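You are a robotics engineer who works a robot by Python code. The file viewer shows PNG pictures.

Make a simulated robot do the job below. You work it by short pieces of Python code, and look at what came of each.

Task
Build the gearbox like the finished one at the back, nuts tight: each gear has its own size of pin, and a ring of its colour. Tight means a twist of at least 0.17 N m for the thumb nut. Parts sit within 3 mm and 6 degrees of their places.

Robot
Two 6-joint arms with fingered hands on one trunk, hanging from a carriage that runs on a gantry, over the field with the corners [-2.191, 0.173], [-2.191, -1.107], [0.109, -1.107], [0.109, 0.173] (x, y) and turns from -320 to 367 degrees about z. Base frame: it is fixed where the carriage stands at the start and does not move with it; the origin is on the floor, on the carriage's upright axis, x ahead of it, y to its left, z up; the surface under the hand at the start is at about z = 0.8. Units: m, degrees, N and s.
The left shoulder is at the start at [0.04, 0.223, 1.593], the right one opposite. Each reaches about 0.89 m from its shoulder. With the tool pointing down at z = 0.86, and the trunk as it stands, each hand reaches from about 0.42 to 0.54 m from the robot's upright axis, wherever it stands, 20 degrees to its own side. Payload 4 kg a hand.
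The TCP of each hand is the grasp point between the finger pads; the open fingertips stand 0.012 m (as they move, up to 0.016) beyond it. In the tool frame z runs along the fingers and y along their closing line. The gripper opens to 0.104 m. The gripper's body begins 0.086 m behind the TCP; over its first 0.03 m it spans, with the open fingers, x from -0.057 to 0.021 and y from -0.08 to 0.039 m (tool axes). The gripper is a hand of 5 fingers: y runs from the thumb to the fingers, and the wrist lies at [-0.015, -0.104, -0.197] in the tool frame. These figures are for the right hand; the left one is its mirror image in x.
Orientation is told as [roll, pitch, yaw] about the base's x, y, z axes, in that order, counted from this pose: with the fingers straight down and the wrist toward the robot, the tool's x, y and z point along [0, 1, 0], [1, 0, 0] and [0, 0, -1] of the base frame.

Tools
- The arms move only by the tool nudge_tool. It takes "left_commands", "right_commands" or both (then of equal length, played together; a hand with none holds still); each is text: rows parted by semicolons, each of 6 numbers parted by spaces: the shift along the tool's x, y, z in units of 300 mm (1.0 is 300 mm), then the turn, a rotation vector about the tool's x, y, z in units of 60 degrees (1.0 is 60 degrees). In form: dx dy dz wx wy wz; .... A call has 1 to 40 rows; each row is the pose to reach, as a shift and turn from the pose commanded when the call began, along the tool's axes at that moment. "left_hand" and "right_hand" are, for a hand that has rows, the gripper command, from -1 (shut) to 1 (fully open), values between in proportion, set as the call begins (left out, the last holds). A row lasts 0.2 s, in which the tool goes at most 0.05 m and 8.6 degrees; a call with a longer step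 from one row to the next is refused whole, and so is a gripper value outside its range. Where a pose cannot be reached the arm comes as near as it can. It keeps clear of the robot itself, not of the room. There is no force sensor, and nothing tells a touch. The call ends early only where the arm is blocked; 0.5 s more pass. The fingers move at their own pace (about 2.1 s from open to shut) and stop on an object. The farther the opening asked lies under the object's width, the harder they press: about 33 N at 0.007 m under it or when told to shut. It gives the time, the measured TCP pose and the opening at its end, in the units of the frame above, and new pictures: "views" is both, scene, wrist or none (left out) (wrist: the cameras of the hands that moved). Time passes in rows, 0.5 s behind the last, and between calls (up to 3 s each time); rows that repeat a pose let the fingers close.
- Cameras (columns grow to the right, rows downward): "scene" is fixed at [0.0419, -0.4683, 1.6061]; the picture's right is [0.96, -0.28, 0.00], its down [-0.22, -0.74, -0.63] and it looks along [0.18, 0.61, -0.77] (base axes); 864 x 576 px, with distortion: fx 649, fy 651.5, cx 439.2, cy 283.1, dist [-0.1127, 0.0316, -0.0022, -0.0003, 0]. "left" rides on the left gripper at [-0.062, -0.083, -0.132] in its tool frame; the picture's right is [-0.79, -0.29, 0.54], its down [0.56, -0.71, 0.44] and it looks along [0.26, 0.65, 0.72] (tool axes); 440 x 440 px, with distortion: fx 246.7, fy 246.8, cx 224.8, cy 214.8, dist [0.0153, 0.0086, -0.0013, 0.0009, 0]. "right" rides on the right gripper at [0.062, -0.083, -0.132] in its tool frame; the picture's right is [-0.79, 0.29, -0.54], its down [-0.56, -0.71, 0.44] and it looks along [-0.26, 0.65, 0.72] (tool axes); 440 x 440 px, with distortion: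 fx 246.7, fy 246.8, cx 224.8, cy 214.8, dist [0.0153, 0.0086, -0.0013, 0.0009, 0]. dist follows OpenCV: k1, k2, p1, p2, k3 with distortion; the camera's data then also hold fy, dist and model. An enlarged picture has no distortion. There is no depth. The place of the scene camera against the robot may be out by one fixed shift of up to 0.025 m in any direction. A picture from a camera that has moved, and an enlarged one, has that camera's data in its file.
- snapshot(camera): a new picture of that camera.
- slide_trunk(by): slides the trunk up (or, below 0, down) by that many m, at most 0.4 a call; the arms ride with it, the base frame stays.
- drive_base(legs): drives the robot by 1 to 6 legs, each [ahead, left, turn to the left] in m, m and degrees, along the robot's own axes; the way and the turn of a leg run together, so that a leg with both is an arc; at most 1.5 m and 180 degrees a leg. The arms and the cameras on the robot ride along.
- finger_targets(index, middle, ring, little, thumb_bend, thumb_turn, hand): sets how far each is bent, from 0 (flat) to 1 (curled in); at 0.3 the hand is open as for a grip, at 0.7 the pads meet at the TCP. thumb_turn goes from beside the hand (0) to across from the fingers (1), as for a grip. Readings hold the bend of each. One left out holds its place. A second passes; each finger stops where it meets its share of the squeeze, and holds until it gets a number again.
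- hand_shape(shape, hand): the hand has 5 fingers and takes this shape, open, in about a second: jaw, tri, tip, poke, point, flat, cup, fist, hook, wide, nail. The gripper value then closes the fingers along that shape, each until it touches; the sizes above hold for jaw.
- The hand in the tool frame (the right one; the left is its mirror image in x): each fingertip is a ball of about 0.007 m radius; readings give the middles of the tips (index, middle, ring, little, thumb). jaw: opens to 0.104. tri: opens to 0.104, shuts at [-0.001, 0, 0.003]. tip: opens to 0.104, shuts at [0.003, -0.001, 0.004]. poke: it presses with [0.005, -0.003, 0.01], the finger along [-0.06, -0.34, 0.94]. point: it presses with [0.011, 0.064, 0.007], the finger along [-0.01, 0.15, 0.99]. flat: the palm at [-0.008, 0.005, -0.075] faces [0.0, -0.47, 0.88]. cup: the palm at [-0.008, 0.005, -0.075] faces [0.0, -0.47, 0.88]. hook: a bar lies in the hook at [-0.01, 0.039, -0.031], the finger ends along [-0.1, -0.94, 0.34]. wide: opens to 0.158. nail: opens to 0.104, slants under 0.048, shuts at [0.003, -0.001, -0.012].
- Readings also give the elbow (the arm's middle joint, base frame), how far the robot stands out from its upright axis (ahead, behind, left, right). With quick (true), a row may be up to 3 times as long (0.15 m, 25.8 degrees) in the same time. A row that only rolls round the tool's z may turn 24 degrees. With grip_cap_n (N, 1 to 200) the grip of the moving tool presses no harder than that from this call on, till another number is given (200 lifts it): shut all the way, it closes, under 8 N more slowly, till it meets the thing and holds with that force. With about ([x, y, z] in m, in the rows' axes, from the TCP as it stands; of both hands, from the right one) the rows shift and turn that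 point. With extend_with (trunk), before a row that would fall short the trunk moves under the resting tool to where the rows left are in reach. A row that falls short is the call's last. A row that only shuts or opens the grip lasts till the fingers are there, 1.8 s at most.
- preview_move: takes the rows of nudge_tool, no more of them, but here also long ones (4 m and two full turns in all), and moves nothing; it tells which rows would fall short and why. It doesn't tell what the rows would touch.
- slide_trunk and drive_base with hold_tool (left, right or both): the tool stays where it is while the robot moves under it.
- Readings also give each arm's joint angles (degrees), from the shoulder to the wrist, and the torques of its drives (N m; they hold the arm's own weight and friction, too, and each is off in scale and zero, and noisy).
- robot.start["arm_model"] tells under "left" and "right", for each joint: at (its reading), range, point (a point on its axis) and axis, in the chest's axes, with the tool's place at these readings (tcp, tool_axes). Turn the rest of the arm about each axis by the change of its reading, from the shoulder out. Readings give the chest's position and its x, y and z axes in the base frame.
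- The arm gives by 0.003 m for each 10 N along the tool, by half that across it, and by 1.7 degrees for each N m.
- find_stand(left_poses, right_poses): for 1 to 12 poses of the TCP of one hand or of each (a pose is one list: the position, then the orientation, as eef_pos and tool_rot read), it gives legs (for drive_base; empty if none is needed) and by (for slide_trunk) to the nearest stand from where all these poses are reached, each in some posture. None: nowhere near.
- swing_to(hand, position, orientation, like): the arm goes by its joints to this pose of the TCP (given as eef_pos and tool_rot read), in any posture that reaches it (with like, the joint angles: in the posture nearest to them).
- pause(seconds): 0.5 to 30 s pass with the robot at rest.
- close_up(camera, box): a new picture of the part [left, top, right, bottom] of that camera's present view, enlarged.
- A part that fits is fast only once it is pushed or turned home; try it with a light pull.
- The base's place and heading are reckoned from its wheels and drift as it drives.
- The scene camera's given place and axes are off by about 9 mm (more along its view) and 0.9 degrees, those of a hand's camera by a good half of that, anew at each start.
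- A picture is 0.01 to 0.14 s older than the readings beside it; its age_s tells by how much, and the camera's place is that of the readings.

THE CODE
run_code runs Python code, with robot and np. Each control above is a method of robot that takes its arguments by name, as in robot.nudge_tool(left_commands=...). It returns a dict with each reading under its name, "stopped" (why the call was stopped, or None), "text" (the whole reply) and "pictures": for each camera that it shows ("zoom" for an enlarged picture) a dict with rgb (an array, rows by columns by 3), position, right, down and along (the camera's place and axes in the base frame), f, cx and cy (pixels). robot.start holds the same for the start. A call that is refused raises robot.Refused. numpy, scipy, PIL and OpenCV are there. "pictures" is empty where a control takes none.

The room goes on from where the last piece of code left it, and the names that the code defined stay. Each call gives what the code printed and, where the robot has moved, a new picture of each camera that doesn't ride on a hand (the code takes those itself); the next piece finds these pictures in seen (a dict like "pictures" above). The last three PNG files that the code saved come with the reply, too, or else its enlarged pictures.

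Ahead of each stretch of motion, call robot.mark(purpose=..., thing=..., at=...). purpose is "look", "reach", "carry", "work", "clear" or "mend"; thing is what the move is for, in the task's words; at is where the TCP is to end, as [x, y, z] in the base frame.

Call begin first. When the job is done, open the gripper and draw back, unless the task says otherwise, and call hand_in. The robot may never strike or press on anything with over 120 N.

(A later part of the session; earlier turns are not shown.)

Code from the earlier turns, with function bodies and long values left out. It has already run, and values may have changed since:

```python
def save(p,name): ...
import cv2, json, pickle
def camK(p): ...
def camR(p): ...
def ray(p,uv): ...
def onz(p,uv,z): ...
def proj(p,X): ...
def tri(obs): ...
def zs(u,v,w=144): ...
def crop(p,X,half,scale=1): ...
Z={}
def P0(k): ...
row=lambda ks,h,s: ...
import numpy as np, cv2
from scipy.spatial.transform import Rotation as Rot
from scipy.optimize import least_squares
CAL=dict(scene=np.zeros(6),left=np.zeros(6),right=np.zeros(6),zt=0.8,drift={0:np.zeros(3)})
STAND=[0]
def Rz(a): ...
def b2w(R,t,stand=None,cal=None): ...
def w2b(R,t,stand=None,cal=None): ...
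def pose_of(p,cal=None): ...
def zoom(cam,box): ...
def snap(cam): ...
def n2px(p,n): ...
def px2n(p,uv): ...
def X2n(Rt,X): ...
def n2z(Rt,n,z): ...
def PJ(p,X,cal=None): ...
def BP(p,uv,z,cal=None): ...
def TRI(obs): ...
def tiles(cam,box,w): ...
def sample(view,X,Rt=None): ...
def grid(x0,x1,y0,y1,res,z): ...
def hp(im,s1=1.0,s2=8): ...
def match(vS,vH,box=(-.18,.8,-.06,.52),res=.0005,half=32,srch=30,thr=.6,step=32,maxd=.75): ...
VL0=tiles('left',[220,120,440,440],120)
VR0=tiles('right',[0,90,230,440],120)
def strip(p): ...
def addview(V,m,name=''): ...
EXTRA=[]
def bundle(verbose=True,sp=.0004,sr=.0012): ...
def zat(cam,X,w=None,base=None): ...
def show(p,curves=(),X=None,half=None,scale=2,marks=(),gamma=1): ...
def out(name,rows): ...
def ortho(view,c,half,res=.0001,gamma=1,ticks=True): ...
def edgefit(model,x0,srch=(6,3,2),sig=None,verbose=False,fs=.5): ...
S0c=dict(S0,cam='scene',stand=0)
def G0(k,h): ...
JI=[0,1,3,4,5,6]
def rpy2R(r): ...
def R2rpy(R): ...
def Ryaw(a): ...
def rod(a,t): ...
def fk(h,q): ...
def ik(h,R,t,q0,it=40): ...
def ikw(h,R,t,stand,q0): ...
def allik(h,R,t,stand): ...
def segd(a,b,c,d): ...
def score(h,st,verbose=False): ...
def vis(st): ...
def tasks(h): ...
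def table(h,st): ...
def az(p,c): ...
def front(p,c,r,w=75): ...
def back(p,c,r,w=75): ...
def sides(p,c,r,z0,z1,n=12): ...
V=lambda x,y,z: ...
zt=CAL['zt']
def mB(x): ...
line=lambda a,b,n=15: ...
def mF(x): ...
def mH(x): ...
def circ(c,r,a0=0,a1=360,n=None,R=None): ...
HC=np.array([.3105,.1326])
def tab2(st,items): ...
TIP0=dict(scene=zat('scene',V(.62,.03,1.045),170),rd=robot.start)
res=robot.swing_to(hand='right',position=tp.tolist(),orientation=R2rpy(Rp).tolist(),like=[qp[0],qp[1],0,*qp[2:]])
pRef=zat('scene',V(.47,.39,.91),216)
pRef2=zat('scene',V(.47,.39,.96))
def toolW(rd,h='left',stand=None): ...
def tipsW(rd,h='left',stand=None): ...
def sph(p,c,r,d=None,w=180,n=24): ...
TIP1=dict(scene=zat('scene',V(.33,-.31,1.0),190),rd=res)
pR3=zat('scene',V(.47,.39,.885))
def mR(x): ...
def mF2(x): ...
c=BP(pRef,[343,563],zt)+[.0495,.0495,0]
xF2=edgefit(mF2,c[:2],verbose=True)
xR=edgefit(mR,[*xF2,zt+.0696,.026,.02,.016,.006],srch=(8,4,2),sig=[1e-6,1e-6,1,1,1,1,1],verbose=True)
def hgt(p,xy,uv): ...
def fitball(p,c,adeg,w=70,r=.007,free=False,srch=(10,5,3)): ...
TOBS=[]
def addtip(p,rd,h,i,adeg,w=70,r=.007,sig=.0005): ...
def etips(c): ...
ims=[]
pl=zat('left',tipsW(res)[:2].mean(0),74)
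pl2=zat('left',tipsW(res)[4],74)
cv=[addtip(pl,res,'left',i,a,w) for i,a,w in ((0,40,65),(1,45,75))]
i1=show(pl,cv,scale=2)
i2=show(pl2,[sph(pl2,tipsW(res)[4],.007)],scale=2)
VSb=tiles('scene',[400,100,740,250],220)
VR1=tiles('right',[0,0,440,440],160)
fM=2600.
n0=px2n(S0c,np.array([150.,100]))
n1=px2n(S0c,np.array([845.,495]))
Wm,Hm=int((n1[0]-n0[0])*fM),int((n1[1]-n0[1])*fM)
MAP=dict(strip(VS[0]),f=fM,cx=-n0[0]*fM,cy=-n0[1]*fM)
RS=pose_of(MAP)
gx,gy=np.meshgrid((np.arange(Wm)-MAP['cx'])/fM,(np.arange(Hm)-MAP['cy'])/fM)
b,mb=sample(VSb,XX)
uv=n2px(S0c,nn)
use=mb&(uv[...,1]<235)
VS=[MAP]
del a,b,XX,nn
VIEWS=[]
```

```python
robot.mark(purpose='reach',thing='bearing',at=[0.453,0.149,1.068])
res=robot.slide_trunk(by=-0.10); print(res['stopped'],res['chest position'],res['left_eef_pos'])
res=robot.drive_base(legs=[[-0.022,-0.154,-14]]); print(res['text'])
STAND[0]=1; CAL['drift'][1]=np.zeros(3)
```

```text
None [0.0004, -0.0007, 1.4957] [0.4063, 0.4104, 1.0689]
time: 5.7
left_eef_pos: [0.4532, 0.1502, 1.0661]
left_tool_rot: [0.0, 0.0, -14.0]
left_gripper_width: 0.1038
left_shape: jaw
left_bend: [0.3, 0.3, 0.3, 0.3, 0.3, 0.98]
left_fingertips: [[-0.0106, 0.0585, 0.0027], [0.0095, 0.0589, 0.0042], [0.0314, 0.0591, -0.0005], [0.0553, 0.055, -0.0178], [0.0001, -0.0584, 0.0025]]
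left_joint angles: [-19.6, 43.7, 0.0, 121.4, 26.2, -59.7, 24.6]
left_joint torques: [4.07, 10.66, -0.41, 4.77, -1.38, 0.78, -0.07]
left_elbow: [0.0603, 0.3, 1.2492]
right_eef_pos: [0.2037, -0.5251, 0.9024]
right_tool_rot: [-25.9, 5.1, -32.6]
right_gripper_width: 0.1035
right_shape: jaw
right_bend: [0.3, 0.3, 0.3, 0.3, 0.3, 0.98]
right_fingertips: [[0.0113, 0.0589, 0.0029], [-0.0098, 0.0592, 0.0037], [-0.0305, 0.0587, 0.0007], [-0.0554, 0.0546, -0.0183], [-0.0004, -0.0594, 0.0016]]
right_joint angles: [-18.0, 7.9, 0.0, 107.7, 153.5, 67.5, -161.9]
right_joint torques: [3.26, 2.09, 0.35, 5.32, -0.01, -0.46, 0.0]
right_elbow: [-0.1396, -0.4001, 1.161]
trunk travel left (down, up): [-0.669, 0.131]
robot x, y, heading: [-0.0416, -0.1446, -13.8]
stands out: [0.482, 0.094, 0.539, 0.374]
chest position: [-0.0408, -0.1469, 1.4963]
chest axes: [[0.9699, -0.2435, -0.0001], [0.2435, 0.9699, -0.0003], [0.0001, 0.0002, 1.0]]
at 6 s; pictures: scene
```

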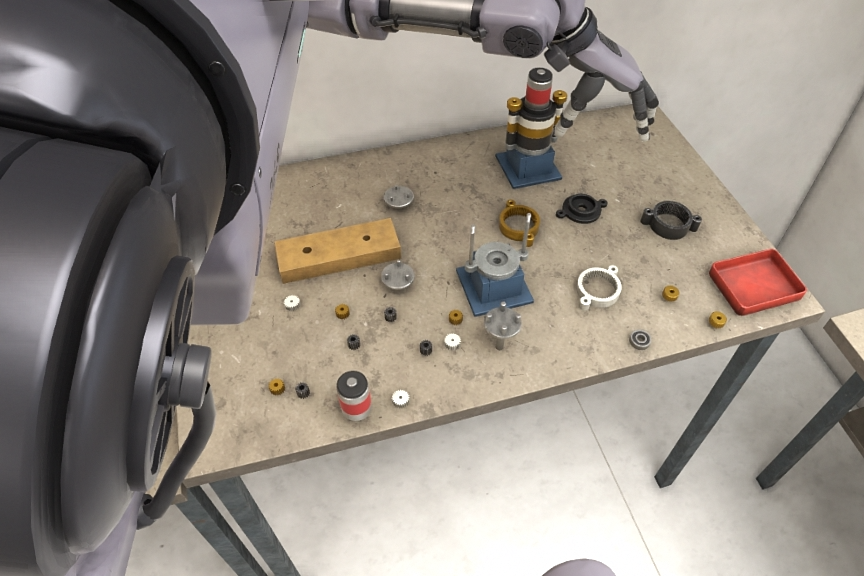

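```python
def look(name,srch=8,res_=.0005,w=130,solve=True,box=(0,0,440,440),maxd=.55):
    Vw=tiles('left',box,w); t=pose_of(Vw[0])[1]
    bx=(max(-.18,t[0]-.5),min(.8,t[0]+.5),max(-.062,t[1]-.5),min(.52,t[1]+.5))
    m,_,_=match(VS,Vw,box=bx,res=res_,srch=srch,thr=.8,maxd=maxd,half=24,step=24)
    if addview(Vw,m,name):
        v=VIEWS[-1]; RS=pose_of(VS[0]); mm=v['m']
        d=n2z(RS,mm[:,:2],CAL['zt'])-n2z(pose_of(v['p']),mm[:,2:4],CAL['zt']); print('pre-fit mean shift mm',np.round(d.mean(0)[:2]*1e3,2),'sd',np.round(d.std(0)[:2]*1e3,2))
        if solve: bundle()
    return Vw
VL1=look('L1',srch=30)
p=zat('scene',tipsW(res)[[0,4]].mean(0),170)
out('a.png',[[show(p,[sph(p,c,.007) for c in tipsW(res)],scale=1.5)]]); out('b.png',[[show(snap('left'),scale=2)]])
TIP2=dict(scene=p,rd=res)
```

```text
pre-fit mean shift mm [0.23 0.95] sd [0.07 0.13]
scene [ -4.5   6.8 -17. ] [ 0.33  0.04 -0.33] sd [0.5 0.3 0.6] [0.01 0.03 0.03]
left [ 1.4 -1.  -1.3] [ 0.04 -0.19 -0.1 ] sd [0.5 0.4 1. ] [0.06 0.06 0.07]
right [ 1.8 -0.  -7.9] [-0.01 -0.01 -0.  ] sd [0.8 0.7 0.8] [0.08 0.09 0.08]
zt 0.8012 sd 0.0009 drift {1: array([-0.44,  0.7 ,  0.02])}
  L0 80 rms mm 0.03 own [-0.35 -0.26 -0.33] [-0.02  0.02 -0.  ]
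  R0 80 rms mm 0.05 own [ 0.02 -0.   -0.07] [-0. -0. -0.]
  L1 80 rms mm 0.06 own [0.2  0.16 0.26] [ 0.03 -0.04  0.  ]
at 6 s; pictures: a.png, b.png
```

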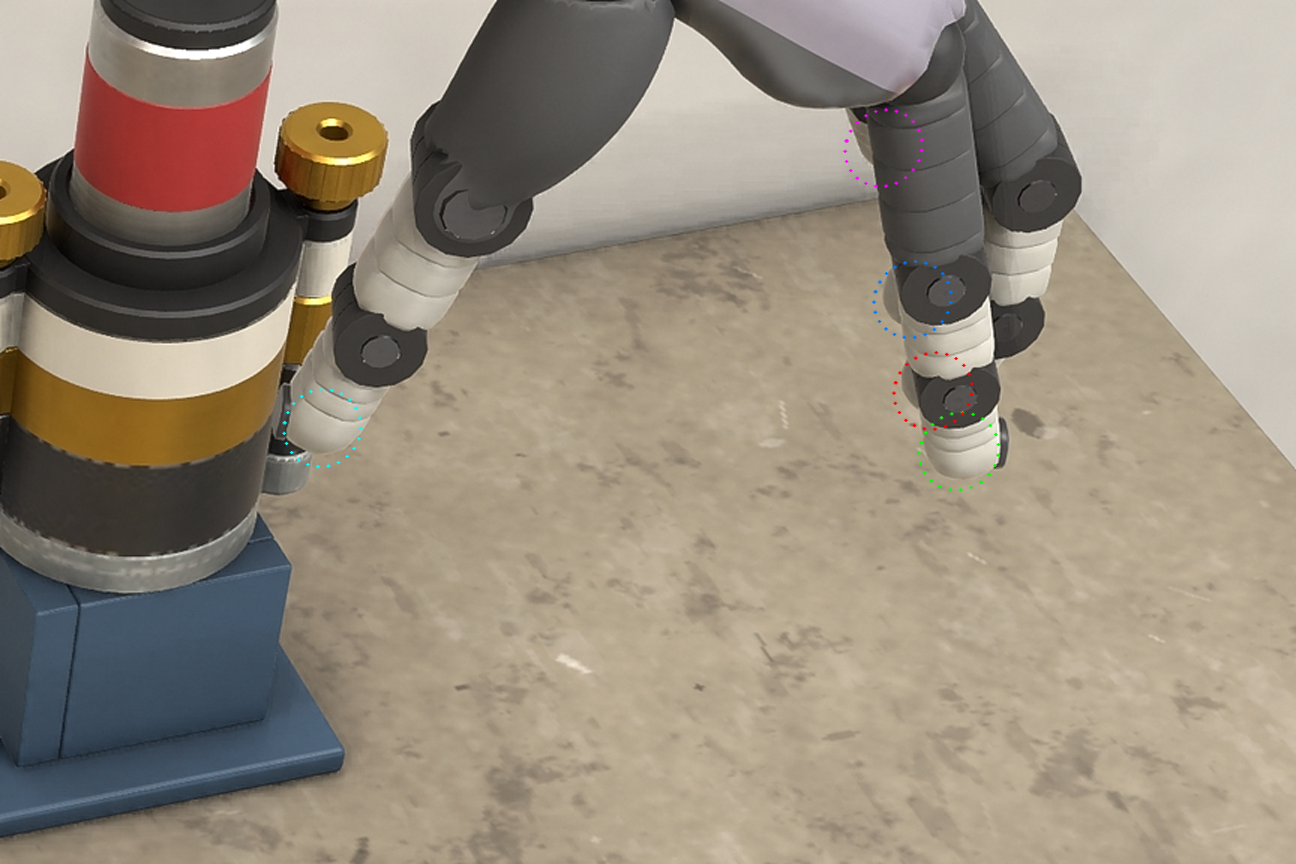

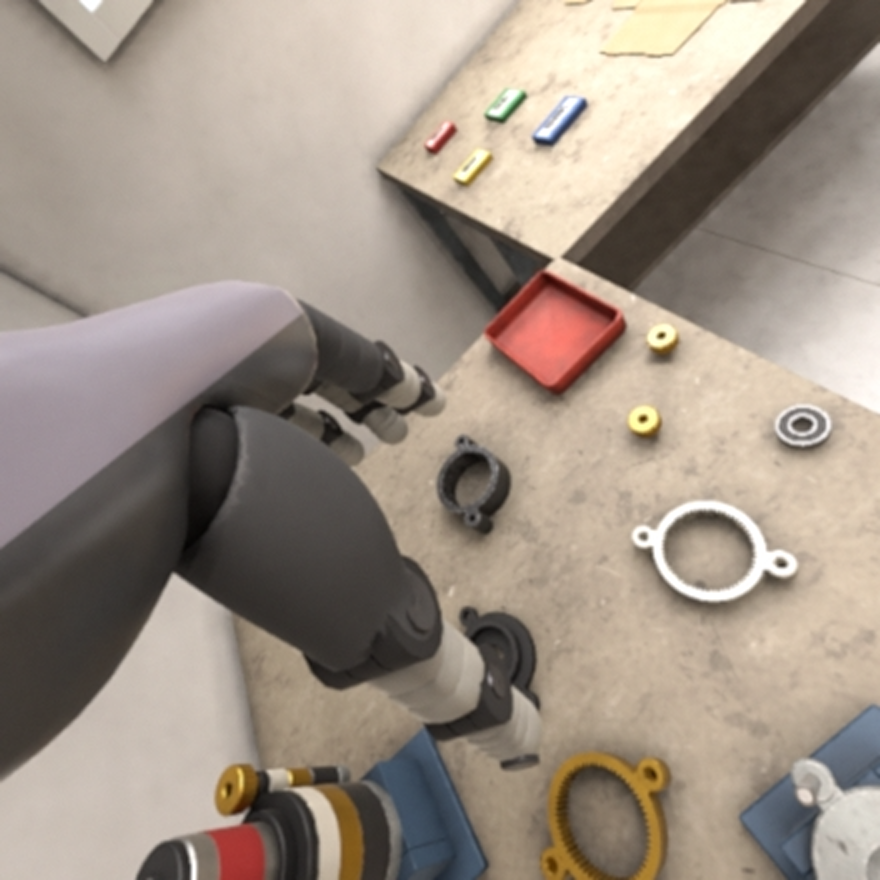

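```python
lib5=r'''
from scipy.spatial.transform import Slerp
ST={}
def upd(res):
    ST['rd']=res
    if res.get('stopped'): print('STOPPED:',res['stopped'])
    return res
def meas(): return toolW(ST['rd'])
def sync(): ST['cmd']=meas()
def stand_now():
    rd=ST['rd']; ax=np.array(rd['chest axes']); c=b2w(np.eye(3),rd['chest position'])[1]
    return [c[0],c[1],np.degrees(np.arctan2(ax[0][1],ax[0][0])+CAL['drift'][STAND[0]][2]),c[2]]
def yawof(R): return R2rpy(R)[2]
def asR(a): return Ryaw(a) if np.ndim(a)==0 else np.asarray(a)
def plan(way,start=None,v=.04,w=7.8,blend=.03,vend=None,acc=.014):
    """way: list of (pos, yaw or R[, vmax]); smooth rows from the commanded pose"""
    R0,t0=start or ST['cmd']; P=[np.array(t0)]+[np.array(a[0],float) for a in way]; Rs=[R0]+[asR(a[1]) for a in way]; vs=[a[2] if len(a)>2 else v for a in way]
    Y=[yawof(R0)]
    for a,R in zip(way,Rs[1:]): Y.append(a[1] if np.ndim(a[1])==0 else Y[-1]+(yawof(R)-Y[-1]+180)%360-180)
    Tl=[Rot.from_matrix(R@Ryaw(y).T).as_rotvec() for R,y in zip(Rs,Y)]
    k=.04/w; N=np.array([np.r_[p,y*k,np.degrees(t)*k] for p,y,t in zip(P,Y,Tl)])
    pts=[N[0]]; vv=[vs[0]]
    def L(d): return max(np.linalg.norm(d[:3]),np.linalg.norm(d[3:]))
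    for i in range(1,len(N)):
        if i<len(N)-1:
            la,lb=L(N[i]-N[i-1]),L(N[i+1]-N[i]); b=blend[i-1] if np.ndim(blend) else blend
            a=N[i]+(N[i-1]-N[i])*min(b/max(la,1e-9),.5); c=N[i]+(N[i+1]-N[i])*min(b/max(lb,1e-9),.5)
        else: a=N[i]
        s0=pts[-1]
        for s in np.linspace(0,1,60)[1:]: pts.append(s0+(a-s0)*s); vv.append(vs[i-1])
        if i<len(N)-1:
            for s in np.linspace(0,1,30)[1:]: pts.append((1-s)**2*a+2*s*(1-s)*N[i]+s*s*c); vv.append(vs[i-1]+(vs[i]-vs[i-1])*s)
    pts=np.array(pts); ds=np.array([L(d) for d in np.diff(pts,axis=0)])+1e-12; vv=np.array(vv,float); vv[0]=min(vv[0],.003); vv[-1]=min(vv[-1],vend or .002)
    for i in range(1,len(vv)): vv[i]=min(vv[i],np.sqrt(vv[i-1]**2+2*acc*ds[i-1]))
    for i in range(len(vv)-2,-1,-1): vv[i]=min(vv[i],np.sqrt(vv[i+1]**2+2*acc*ds[i]))
    T=np.r_[0,np.cumsum(ds/((vv[1:]+vv[:-1])/2))]; n=max(1,int(np.ceil(T[-1]-.05))); rows=[]
    for tt in np.linspace(0,T[-1],n+1)[1:]:
        q=np.array([np.interp(tt,T,pts[:,j]) for j in range(7)]); rows.append((Rot.from_rotvec(np.radians(q[4:]/k)).as_matrix()@Ryaw(q[3]/k),q[:3]))
    return rows
def check(rows,verbose=True,q=None,st=None):
    q=np.array(ST['rd']['left_joint angles'])[JI] if q is None else q; st=st or stand_now(); w=[1e9,1e9,0,0,9,-9]
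    for R,t in rows:
        q2,e,mg,sv,P=ikw('left',R,t,st,q); w=[min(w[0],mg),min(w[1],sv),max(w[2],e),max(w[3],np.abs(q2-q).max()),min(w[4],P[2][2]),max(w[5],P[2][1])]; q=q2
    if verbose: print('rows %d margin %.0f sv %.3f err %.4f maxdq %.0f elbow zmin %.2f ymax %.2f'%(len(rows),*w),np.round(q))
    return w
def rowtext(rows):
    R0,t0=ST['cmd']
    return '; '.join(' '.join('%.6f'%a for a in np.r_[R0.T@(t-t0)/.3,np.degrees(Rot.from_matrix(R0.T@R).as_rotvec())/60]) for R,t in rows)
def gv(w): return float(np.clip(w/.052-1,-1,1))
def run(rows,width=None,cap=None,force=False,quiet=False):
    w=check(rows,not quiet)
    if not force: assert w[2]<1e-3 and w[3]<30,'path not reachable'
    for i in range(0,len(rows),40):
        kw={}
        if width is not None and i==0: kw['left_hand']=gv(width)
        if cap is not None: kw['grip_cap_n']=cap
        res=upd(robot.nudge_tool(left_commands=rowtext(rows[i:i+40]),**kw)); ST['cmd']=rows[i:i+40][-1]
        if res['stopped']: print(res['text']); sync(); raise RuntimeError('stopped')
    if not quiet: report()
    return res
def report():
    rd=ST['rd']; R,t=meas(); Rc,tc=ST['cmd']
    print('t=%.1f tcp'%rd['time'],t,'rpy',np.round(R2rpy(R),2),'meas-cmd mm',np.round((t-tc)*1e3,1),'deg',np.round(np.degrees(Rot.from_matrix(R@Rc.T).as_rotvec()),2),'w',rd['left_gripper_width'])
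def tips(): print('tips',np.round(np.array(ST['rd']['left_fingertips'])*1e3,1).tolist(),'bend',ST['rd']['left_bend'])
def mark(purpose,thing,at): robot.mark(purpose=purpose,thing=thing,at=[round(float(a),4) for a in w2b(np.eye(3),at)[1]])
def grip(width,cap=None,n=1): return run([ST['cmd']]*n,width,cap)
'''
exec(lib5); open('lib5.py','w').write(lib5)
upd(res); sync(); zt=CAL['zt']
p=Z['bearing']; c=G0('bearing',.008)+[.0013,-.0005,0]
xB=edgefit(mB,[c[0],c[1],.009,.0132,.0088,.016],verbose=True); print('bearing',xB)
tgt=V(xB[0],xB[1],zt+.05)
rows=plan([(tgt+[0,0,.06],-60),(tgt,-60)],blend=.05); check(rows)
print(robot.preview_move(left_commands=rowtext(rows))['text'][:600])
```

```text
median res px 0.16
bearing [ 0.4874 -0.0336  0.0097  0.0132  0.0089  0.0159]
rows 10 margin 24 sv 0.078 err 0.0000 maxdq 13 elbow zmin 1.16 ymax 0.29 [ 11.   6.  69.  38. -57. -60.]
every row is in reach
left fingertips at the last pose, as now bent (base frame): [[0.507, -0.09, 0.85], [0.526, -0.08, 0.849], [0.544, -0.07, 0.853], [0.563, -0.054, 0.871], [0.459, 0.017, 0.851]]
at 6 s; pictures: scene
```

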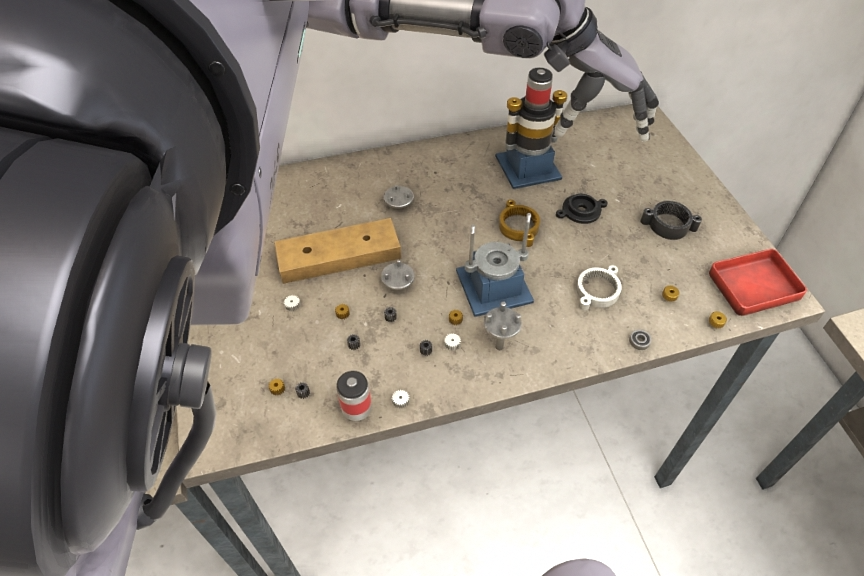

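```python
OBS={'studA':([.2665,.131],.004,.956),'studB':([.3525,.131],.004,.956),'ref':([.470,.390],.056,1.013),'motor':([.053,-.022],.022,.89),'cO':([.282,.025],.028,.87)}
def cyld(X,o):
    d=np.maximum(np.linalg.norm(X[:,:2]-o[0],axis=1)-o[1],0); return np.hypot(d,np.maximum(X[:,2]-o[2],0))
def check(rows,verbose=True,q=None,st=None):
    q=np.array(ST['rd']['left_joint angles'])[JI] if q is None else q; st=st or stand_now(); w=[1e9,1e9,0,0,9,-9]; cl=(9,'')
    for R,t in rows:
        q2,e,mg,sv,P=ikw('left',R,t,st,q); w=[min(w[0],mg),min(w[1],sv),max(w[2],e),max(w[3],np.abs(q2-q).max()),min(w[4],P[2][2]),max(w[5],P[2][1])]; q=q2
        for nm,X,r_ in (('arm',np.linspace(P[2],P[4],10),.065),('wrist',np.linspace(P[4],t+R@[.015,-.055,-.13],4),.04),('cam',(t+R@[-.062,-.083,-.132])[None],.025)):
            for k,o in OBS.items(): cl=min(cl,(round(float(cyld(X,o).min()-r_),3),nm+'-'+k))
    if verbose: print('rows %d margin %.0f sv %.3f err %.4f maxdq %.0f elbow zmin %.2f ymax %.2f'%(len(rows),*w),np.round(q),'clear',cl)
    return w+[cl[0]]
def run(rows,width=None,cap=None,force=False,quiet=False):
    w=check(rows,not quiet)
    if not force: assert w[2]<1e-3 and w[3]<30 and w[6]>0,'path not reachable/clear'
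    for i in range(0,len(rows),40):
        kw={}
        if width is not None and i==0: kw['left_hand']=gv(width)
        if cap is not None: kw['grip_cap_n']=cap
        res=upd(robot.nudge_tool(left_commands=rowtext(rows[i:i+40]),**kw)); ST['cmd']=rows[i:i+40][-1]
        if res['stopped']: print(res['text']); sync(); raise RuntimeError('stopped')
    if not quiet: report()
    return res
mark('reach','bearing',tgt)
upd(robot.hand_shape(shape='tri',hand='left')); tips()
sync(); rows=plan([(tgt+[0,0,.06],-60),(tgt,-60)],blend=.05)
run(rows,width=.05); tips()
VL2=look('L2')
p=zat('scene',tgt,170); q=zat('left',tgt-[0,0,.02],200)
out('a.png',[[show(p,[sph(p,c,.007) for c in tipsW(ST['rd'])],scale=1.5)]]); out('b.png',[[show(q,[sph(q,c,.007) for c in tipsW(ST['rd'])]+[circ(V(xB[0],xB[1],zt+xB[2]),xB[3])],scale=2)]])
```

```text
tips [[-10.6, 58.5, 2.7], [9.5, 58.9, 4.2], [26.2, -6.4, -50.9], [42.1, -10.0, -55.9], [0.1, -58.4, 2.5]] bend [0.3, 0.3, 0.92, 0.92, 0.3, 0.98]
rows 10 margin 24 sv 0.078 err 0.0000 maxdq 13 elbow zmin 1.16 ymax 0.29 [ 11.   6.  69.  38. -57. -60.] clear (0.071, 'arm-studB')
t=9.1 tcp [ 0.4882 -0.0326  0.8523] rpy [ -0.1   -0.2  -60.08] meas-cmd mm [0.8 0.9 1.1] deg [-0.22 -0.01 -0.08] w 0.0491
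tips [[-7.9, 32.2, 3.5], [10.3, 32.1, 3.9], [25.3, -6.6, -55.0], [41.7, -10.0, -60.9], [-0.7, -33.0, 3.6]] bend [0.51, 0.51, 0.95, 0.96, 0.51, 1.0]
pre-fit mean shift mm [-0.29 -0.07] sd [0.28 0.34]
scene [ -4.5   6.7 -17.1] [ 0.33  0.03 -0.32] sd [0.5 0.3 0.6] [0.01 0.03 0.03]
left [ 1.5 -1.  -1.6] [ 0.04 -0.18 -0.1 ] sd [0.4 0.3 0.7] [0.05 0.05 0.06]
right [ 2.   0.2 -8.2] [-0.01 -0.02 -0.  ] sd [0.7 0.6 0.7] [0.08 0.09 0.08]
zt 0.8016 sd 0.0007 drift {1: array([-0.23,  0.67, -0.02])}
  L0 80 rms mm 0.03 own [-0.3  -0.4  -0.37] [-0.02  0.02 -0.  ]
  R0 80 rms mm 0.05 own [ 0.03  0.   -0.07] [-0. -0. -0.]
  L1 80 rms mm 0.06 own [0.23 0.11 0.11] [ 0.01 -0.07 -0.03]
  L2 75 rms mm 0.06 own [0.03 0.16 0.18] [0.02 0.03 0.03]
at 9 s; pictures: scene, a.png, b.png
```

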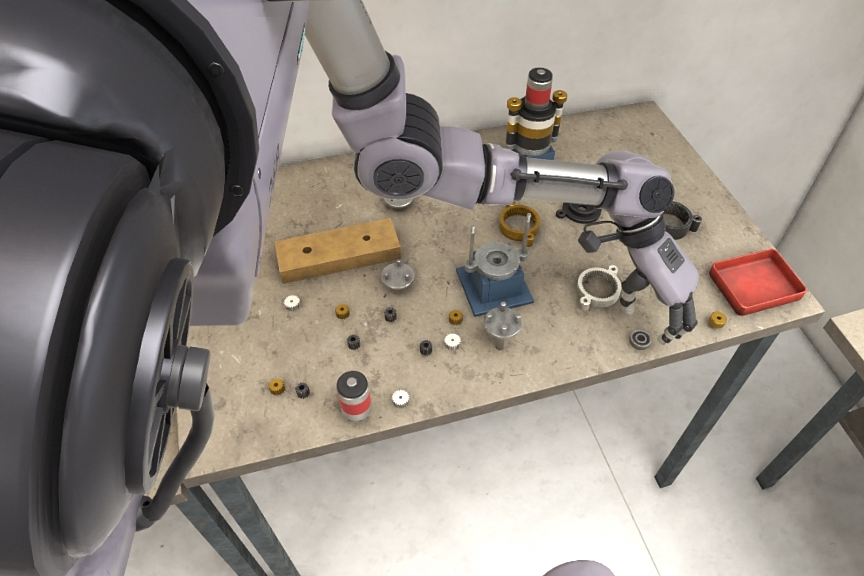

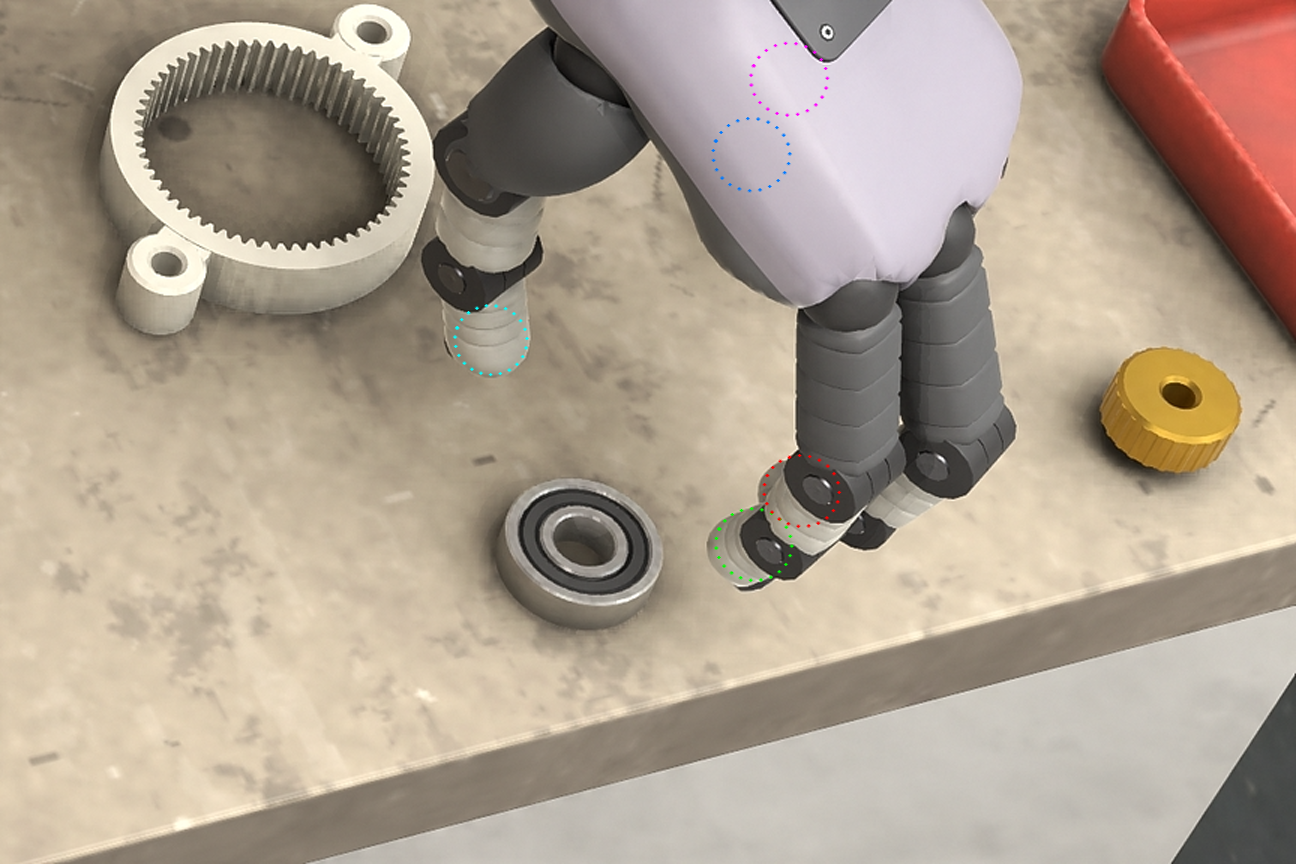

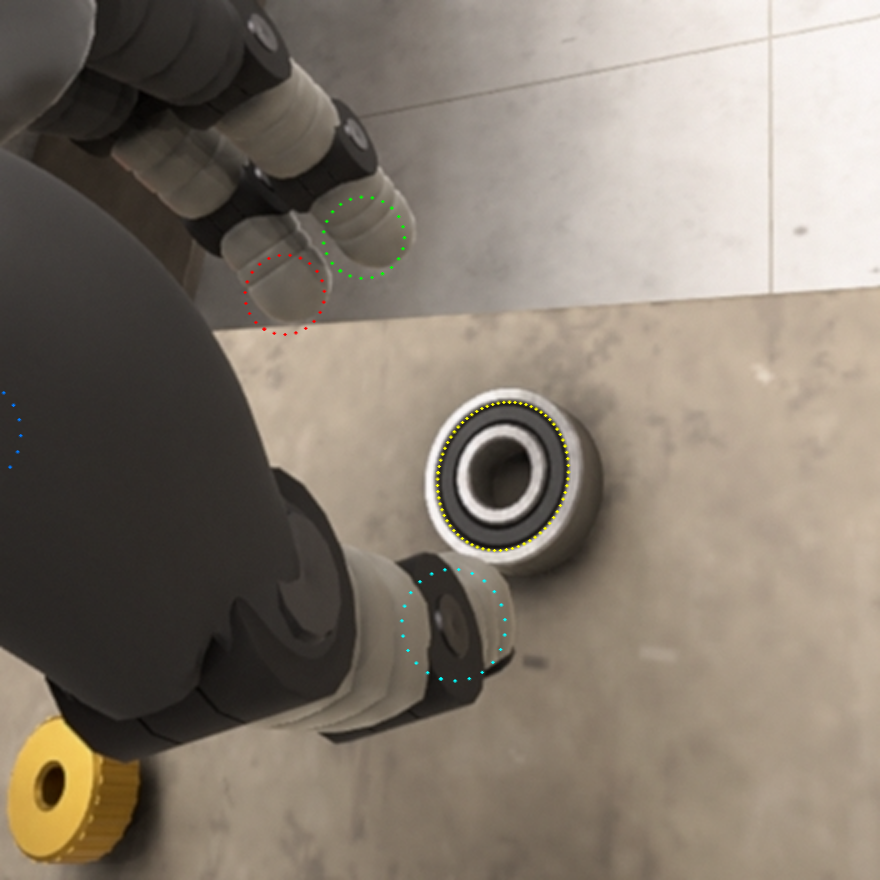

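```python
def tip3d(c,obs,r=.0068,srch=(12,6,3)):
    def m(x):
        L=[]
        for p,a,w in obs:
            R,t=pose_of(p); L.append((p,sph(p,c+x,r,R@V(np.cos(np.radians(a)),np.sin(np.radians(a)),0),w)))
        return L
    x=edgefit(m,np.zeros(3),srch=srch,sig=[.01]*3); return c+x,m(x)
T=tipsW(ST['rd']); R,t=meas()
ps=zat('scene',tgt); ph=zat('left',T[:2].mean(0),74); pt=zat('left',T[4],74)
c0,m0=tip3d(T[0],[(ps,165,55),(ph,40,70)]); c1,m1=tip3d(T[1],[(ps,190,35),(ph,60,80)]); c4,m4=tip3d(T[4],[(ps,85,70),(pt,-5,40)],r=.0072)
for c,i in ((c0,0),(c1,1),(c4,4)): print(i,np.round(R.T@(c-t)*1e3,1),np.round(R.T@(T[i]-t)*1e3,1))
out('a.png',[[show(ps,[m0[0][1],m1[0][1],m4[0][1]],tgt,220,2)],[show(ph,[m0[1][1],m1[1][1]],scale=1.5),show(pt,[m4[1][1]],scale=1.5)]])
```

```text
0 [-11.   31.5   2.4] [-7.9 32.2  3.5]
1 [ 7.6 31.7  2.7] [10.3 32.1  3.9]
4 [  0.3 -33.    5.3] [ -0.7 -33.    3.6]
at 9 s; pictures: a.png
```

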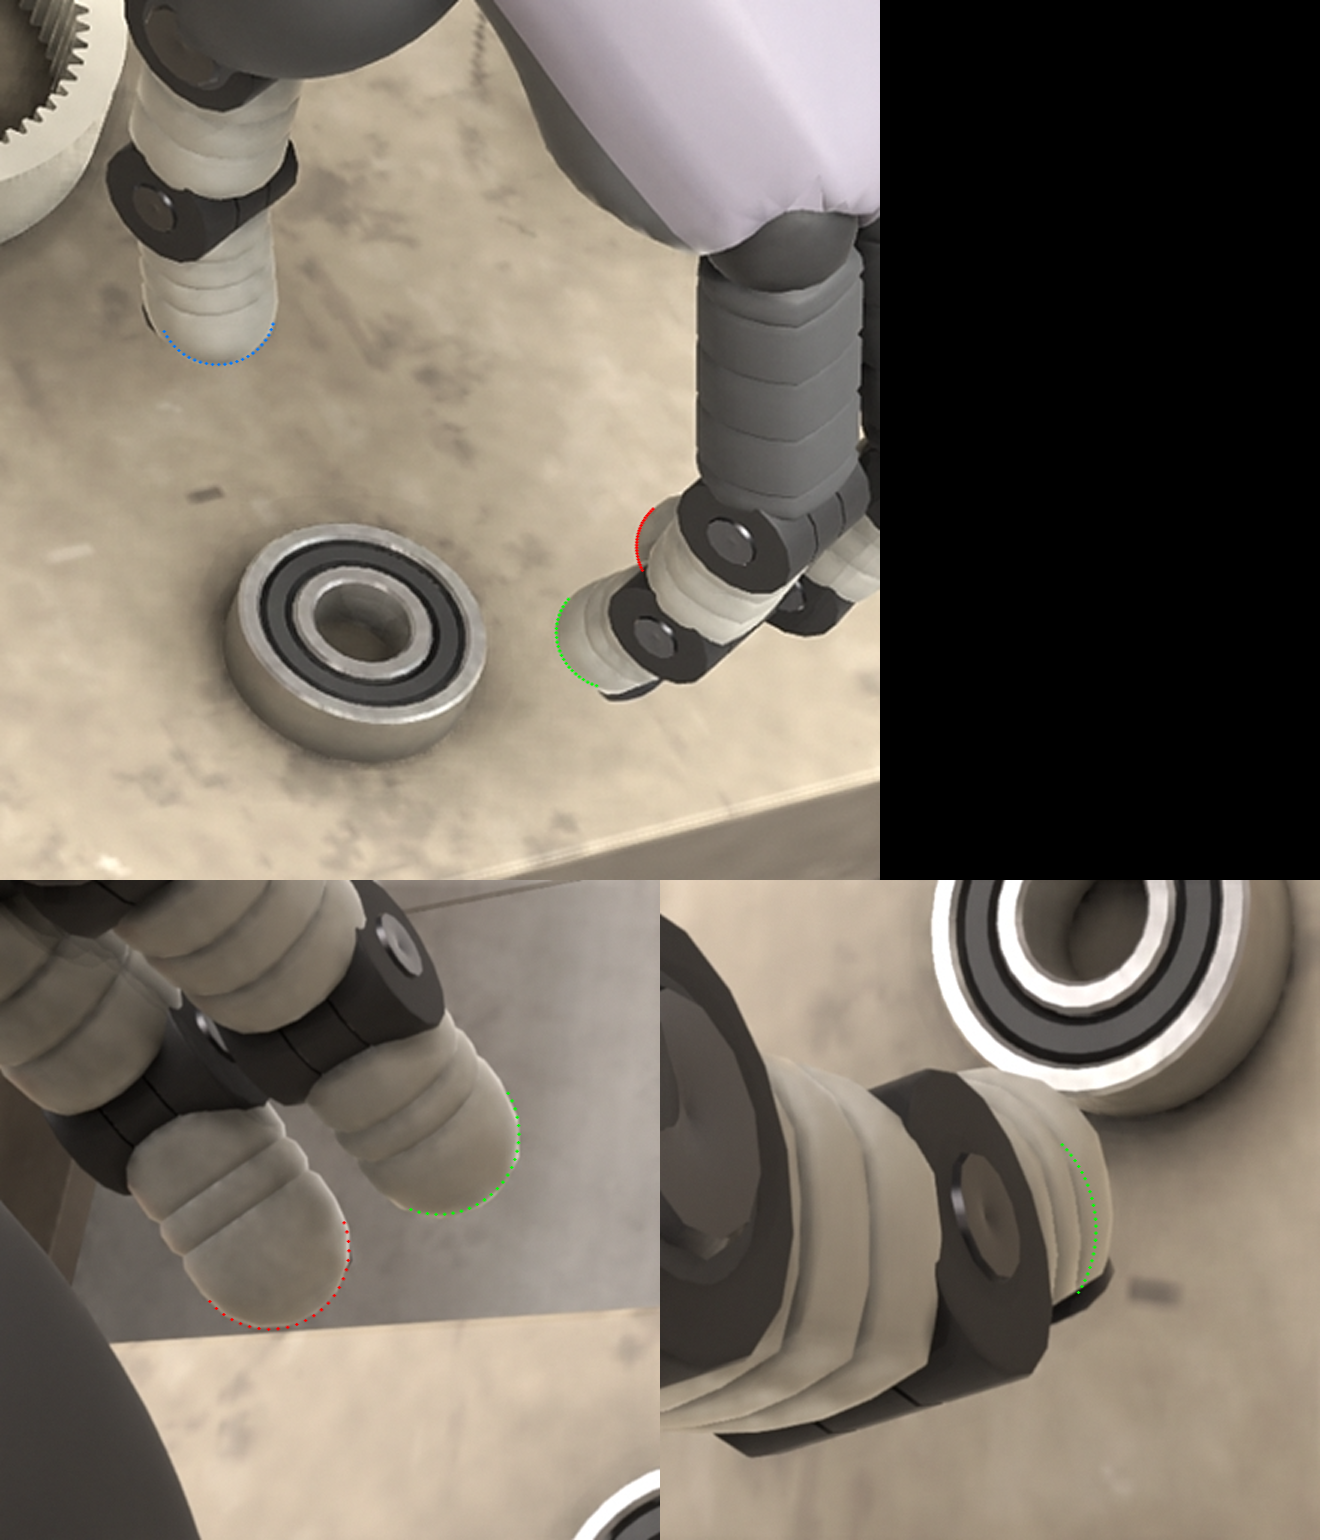

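```python
zt=CAL['zt']
p=Z['bearing']; xB=edgefit(mB,xB,verbose=True); print(xB)
sync()
g=V(xB[0],xB[1],zt+.0118)-Ryaw(-60)@V(-.001,0,0)
mark('reach','bearing',g)
run(plan([(g,-60,.015)]))
grip(0,cap=10); tips()
ps=zat('scene',g); ph=zat('left',g,110)
out('a.png',[[show(ps,[],g,200,2),show(ph,scale=1.8)]])
```

```text
median res px 0.16
[ 0.4871 -0.0338  0.0097  0.0132  0.0089  0.0159]
rows 4 margin 28 sv 0.079 err 0.0000 maxdq 4 elbow zmin 1.17 ymax 0.07 [ 15.   5.  57.  41. -51. -67.] clear (0.05, 'arm-studB')
t=10.2 tcp [ 0.4878 -0.0333  0.8133] rpy [  0.2    0.2  -60.02] meas-cmd mm [-0.2 -0.  -0.1] deg [ 0.27 -0.07 -0.02] w 0.0491
rows 1 margin 28 sv 0.079 err 0.0000 maxdq 1 elbow zmin 1.17 ymax 0.06 [ 15.   5.  57.  41. -51. -67.] clear (0.05, 'arm-studB')
t=11.7 tcp [ 0.4873 -0.0331  0.8133] rpy [  0.2    0.3  -60.02] meas-cmd mm [-0.7  0.2 -0.1] deg [ 0.36 -0.02 -0.02] w 0.0229
tips [[-7.1, 15.5, 4.3], [10.6, 16.7, 3.8], [26.6, -7.0, -55.9], [41.8, -8.8, -61.7], [0.2, -23.1, 2.5]] bend [0.62, 0.62, 0.96, 0.97, 0.59, 1.0]
at 12 s; pictures: scene, a.png
```

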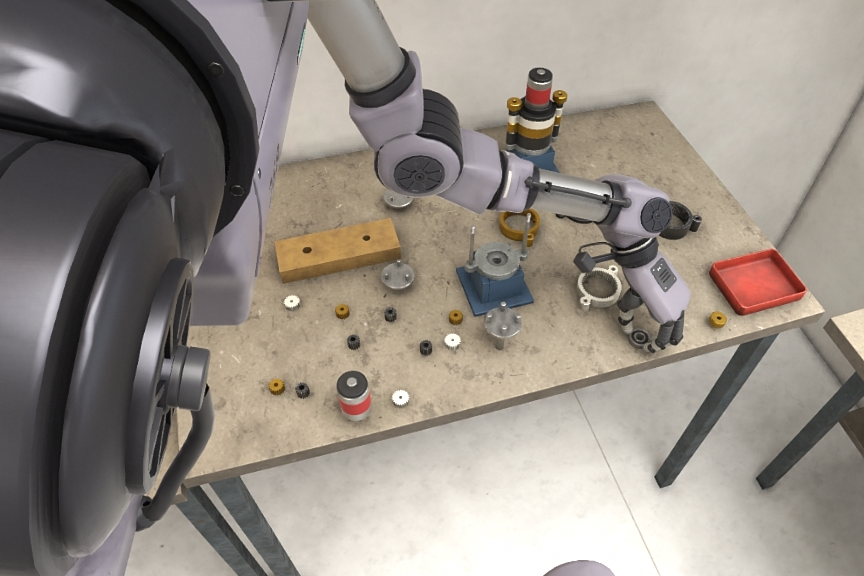

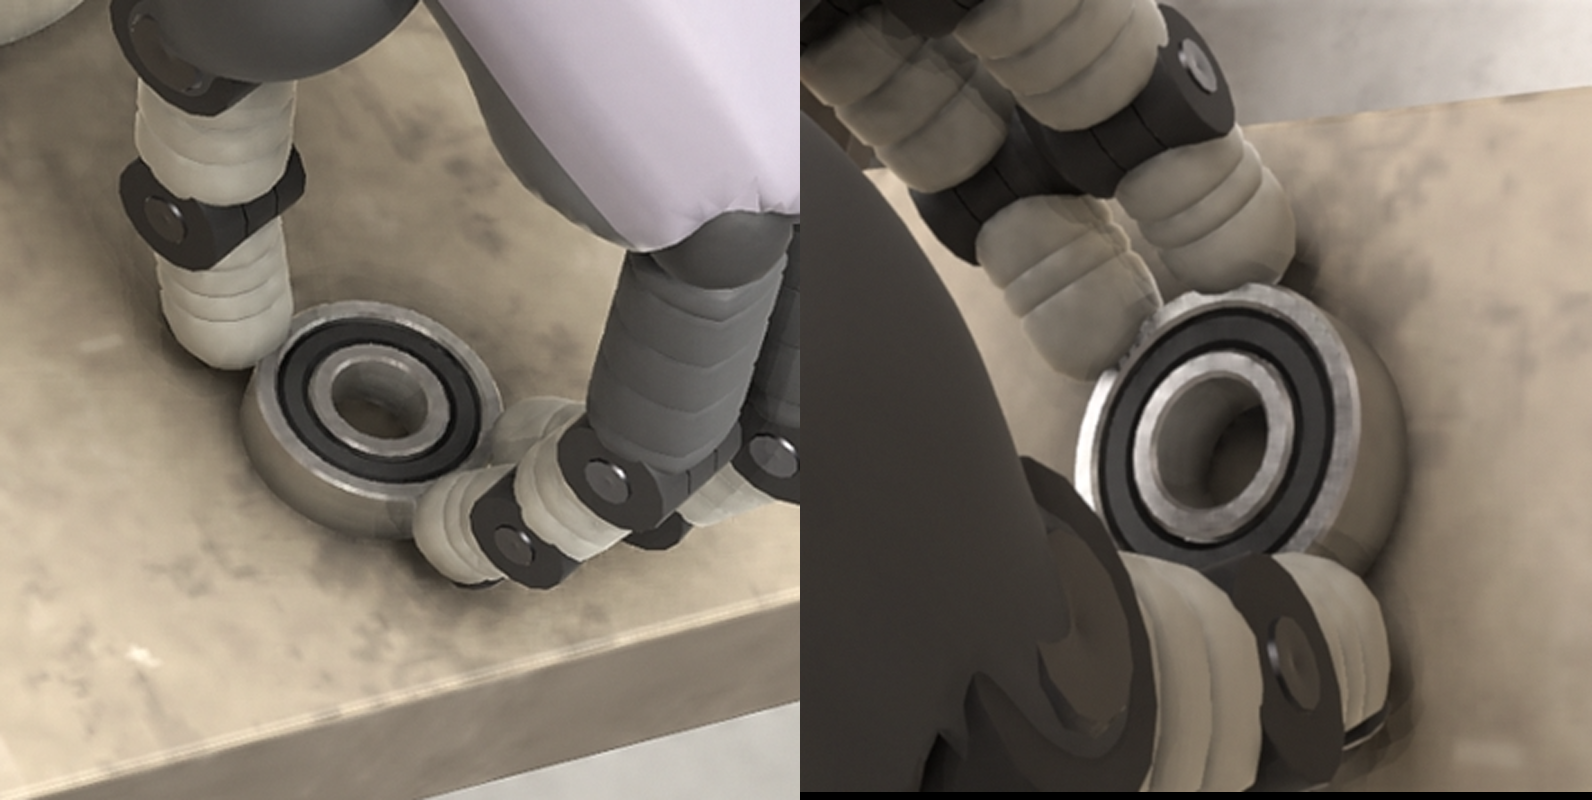

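```python
def tiltR(a,b): return Rot.from_rotvec([a,b,0]).as_matrix()
def fitbear(pics,c,srch=(25,12,6,3),tsig=1):
    def m(x):
        R=tiltR(x[3],x[4]); return [(p,circ(x[:3],r_,R=R),pol) for p in pics for r_,pol in ((xB[3],1),(xB[4],-1))]
    # polarity sign depends on curve direction in the image; use colour gradient if unsure
    m2=lambda x:[it[:2] for it in m(x)]
    x=edgefit(m2,np.r_[c,0,0],srch=srch,sig=[1,1,1,tsig,tsig],verbose=True); return x,m2(x)
R,t=meas()
c,e=TRI([(ps,PJ(ps,g).round()+np.array([378,398])/2-200),(ph,np.array([1213-800,445])/1.8)]); print(c,e)
x,m=fitbear([ps,ph],c,srch=(6,3,2)); print(x[:3],x[2]-zt,np.degrees(x[3:]),'in tool',R.T@(x[:3]-t)*1e3)
out('a.png',[[show(ps,[i[1] for i in m[:2]],g,200,2),show(ph,[i[1] for i in m[2:]],scale=1.8)]])
```

```text
[ 0.4879 -0.0298  0.8091] [array([ 0.4, -0.3]), array([ 0.7, -0. ])]
median res px 0.52
[ 0.488  -0.0301  0.8093] 0.007716959387930711 [ 0.3562 -0.8423] in tool [ 2.055  -2.2003  3.9908]
at 12 s; pictures: a.png
```

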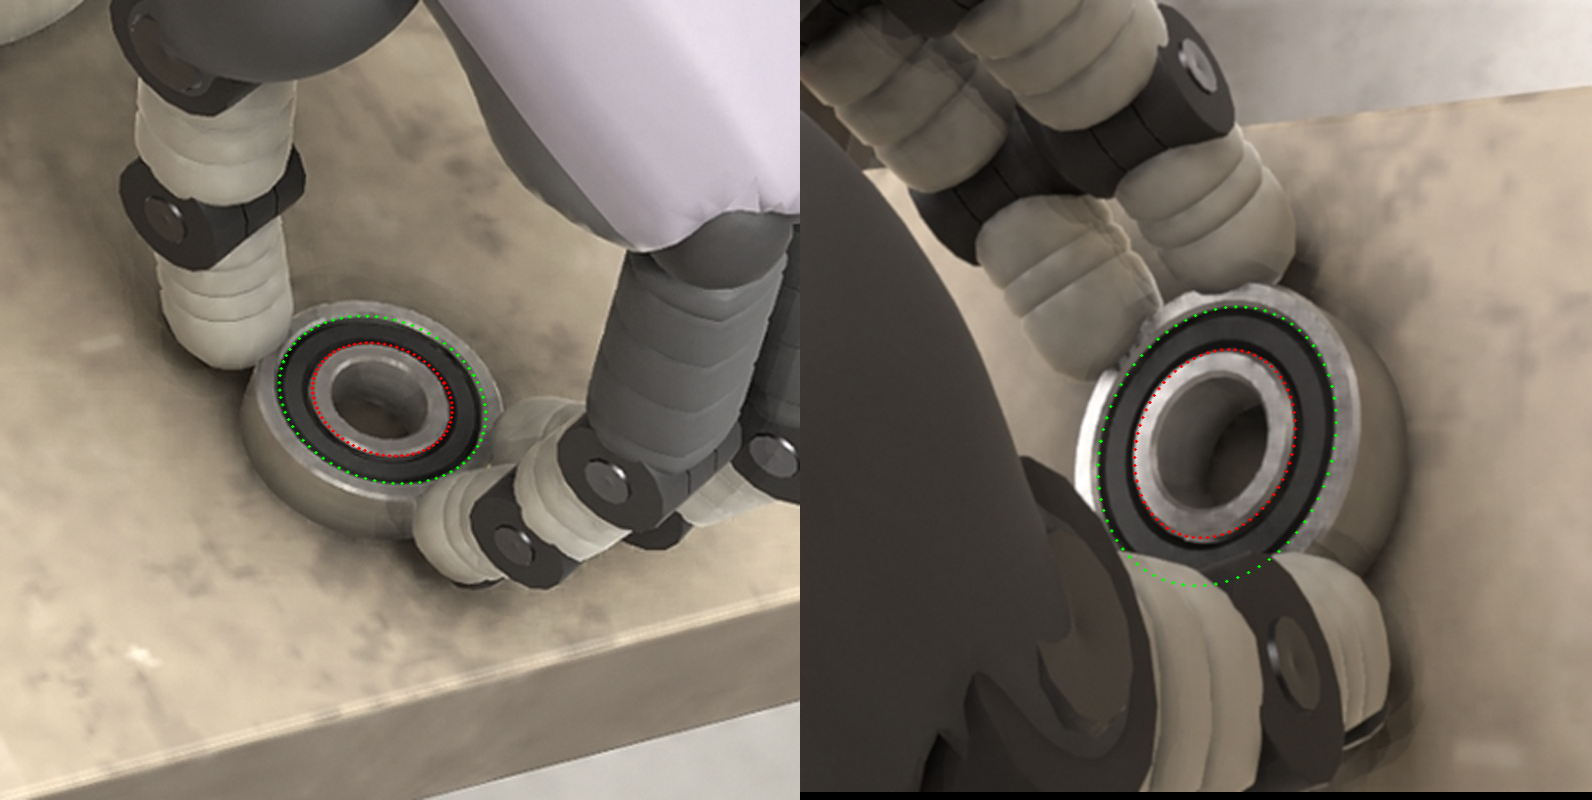

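```python
def locate(name='',w=130,box=(0,0,440,440),res_=.0005,srch=8,maxd=.5,keep=True,Vw=None):
    Vw=Vw or tiles('left',box,w); t=pose_of(Vw[0])[1]
    bx=(max(-.18,t[0]-.45),min(.8,t[0]+.45),max(-.064,t[1]-.45),min(.52,t[1]+.45))
    m,_,_=match(VS,Vw,box=bx,res=res_,srch=srch,thr=.8,maxd=maxd,half=20,step=16)
    if len(m)<8: print('too few',len(m)); return None
    RS=pose_of(VS[0]); p=strip(Vw[0]); p.pop('own',None); XS=n2z(RS,m[:,:2],CAL['zt'])
    def f(o): return np.r_[(XS-n2z(pose_of(dict(p,own=o)),m[:,2:4],CAL['zt']))[:,:2].ravel()/.00012,o/([.002]*3+[.005]*3)]
    s=least_squares(f,np.zeros(6),loss='cauchy',x_scale=.001); o=s.x
    sd=np.sqrt(np.diag(np.linalg.inv(s.jac.T@s.jac)))
    R0,t0=pose_of(p); R1,t1=pose_of(dict(p,own=o)); Rt,tt=meas(); dR=R1@R0.T
    ST['own']=o; ST['true']=(dR@Rt,dR@(tt-t0)+t1); ST['view']=Vw
    print('locate',name,len(m),'med %.3f mm'%(np.median(np.abs(s.fun))*.12),'tcp true-read mm',np.round((ST['true'][1]-tt)*1e3,2),'deg',np.round(np.degrees(Rot.from_matrix(dR).as_rotvec()),2),'sd',np.round(sd[:3]*1e3,2))
    if keep: addview(Vw,m,name)
    for q in Vw: q['own']=o
    return o
o=locate('L3'); ph['own']=o
x,m=fitbear([ps,ph],x[:3]+[0,0,.001],srch=(10,6,3,2)); R,t=ST['true']; print(x[:3],x[2]-zt,np.degrees(x[3:]),'in tool',R.T@(x[:3]-t)*1e3, 'tcp above table',t[2]-zt)
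```

```text
locate L3 148 med 0.037 mm tcp true-read mm [-0.98 -1.22  0.83] deg [-0.01 -0.09 -0.01] sd [0.05 0.08 0.06]
median res px 0.25
[ 0.4866 -0.0311  0.8109] 0.009262115609943056 [-0.0356 -0.1409] in tool [ 1.8792 -2.628   3.2735] tcp above table 0.012515195085250674
at 12 s; pictures: 165_zoom.png, 166_zoom.png, 167_zoom.png
```

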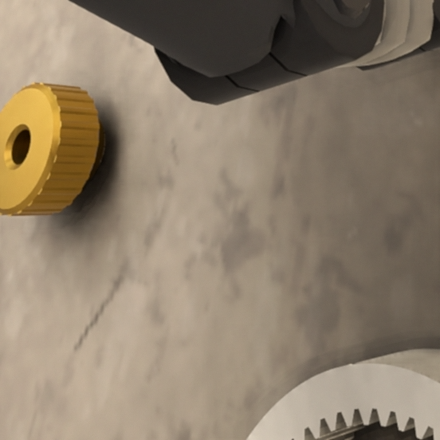

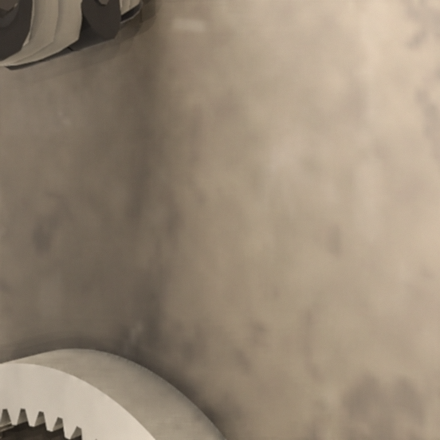

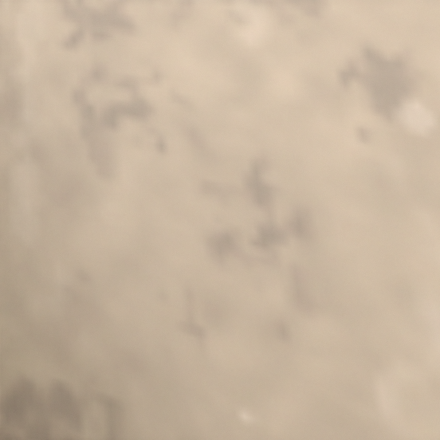

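```python
def synct(): ST['cmd']=ST['true']
def hz(X,w=100):
    p=zat('left',X,w); p['own']=ST['own']; return p
def intool(X): R,t=ST['true']; return R.T@(np.asarray(X)-t)
def inworld(x): R,t=ST['true']; return R@x+t
bt=intool(x[:3]); synct()
mark('carry','bearing',V(*HC,zt+.1))
run(plan([(ST['cmd'][1]+[0,0,.035],-60,.012)])); tips()
locate('L4'); c=inworld(bt); ps=zat('scene',c); ph=hz(c,110)
x,m=fitbear([ps,ph],c,srch=(10,6,3,2)); print(x[:3],np.degrees(x[3:]),'in tool',intool(x[:3])*1e3)
out('a.png',[[show(ps,[i[1] for i in m[:2]],c,200,1.5),show(ph,[i[1] for i in m[2:]],scale=1.4)]])
```

```text
rows 4 margin 28 sv 0.087 err 0.0000 maxdq 3 elbow zmin 1.17 ymax 0.07 [ 11.   6.  69.  38. -57. -60.] clear (0.054, 'arm-studB')
t=12.9 tcp [ 0.4867 -0.0323  0.8489] rpy [ -0.1    0.   -60.02] meas-cmd mm [ 0.4  2.  -0.2] deg [-0.05  0.09 -0.02] w 0.0172
tips [[-6.9, 12.4, 4.0], [9.8, 14.3, 2.8], [27.2, -4.9, -64.9], [42.6, -8.0, -69.6], [0.0, -18.8, 2.8]] bend [0.66, 0.65, 1.0, 1.0, 0.62, 1.0]
locate L4 201 med 0.033 mm tcp true-read mm [-0.81 -1.47  0.19] deg [-0.04 -0.08  0.06] sd [0.04 0.09 0.06]
median res px 0.28
[ 0.4869 -0.0297  0.8434] [1.9755 4.089 ] in tool [ 2.9791 -3.0471  5.6748]
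at 13 s; pictures: scene, a.png
```

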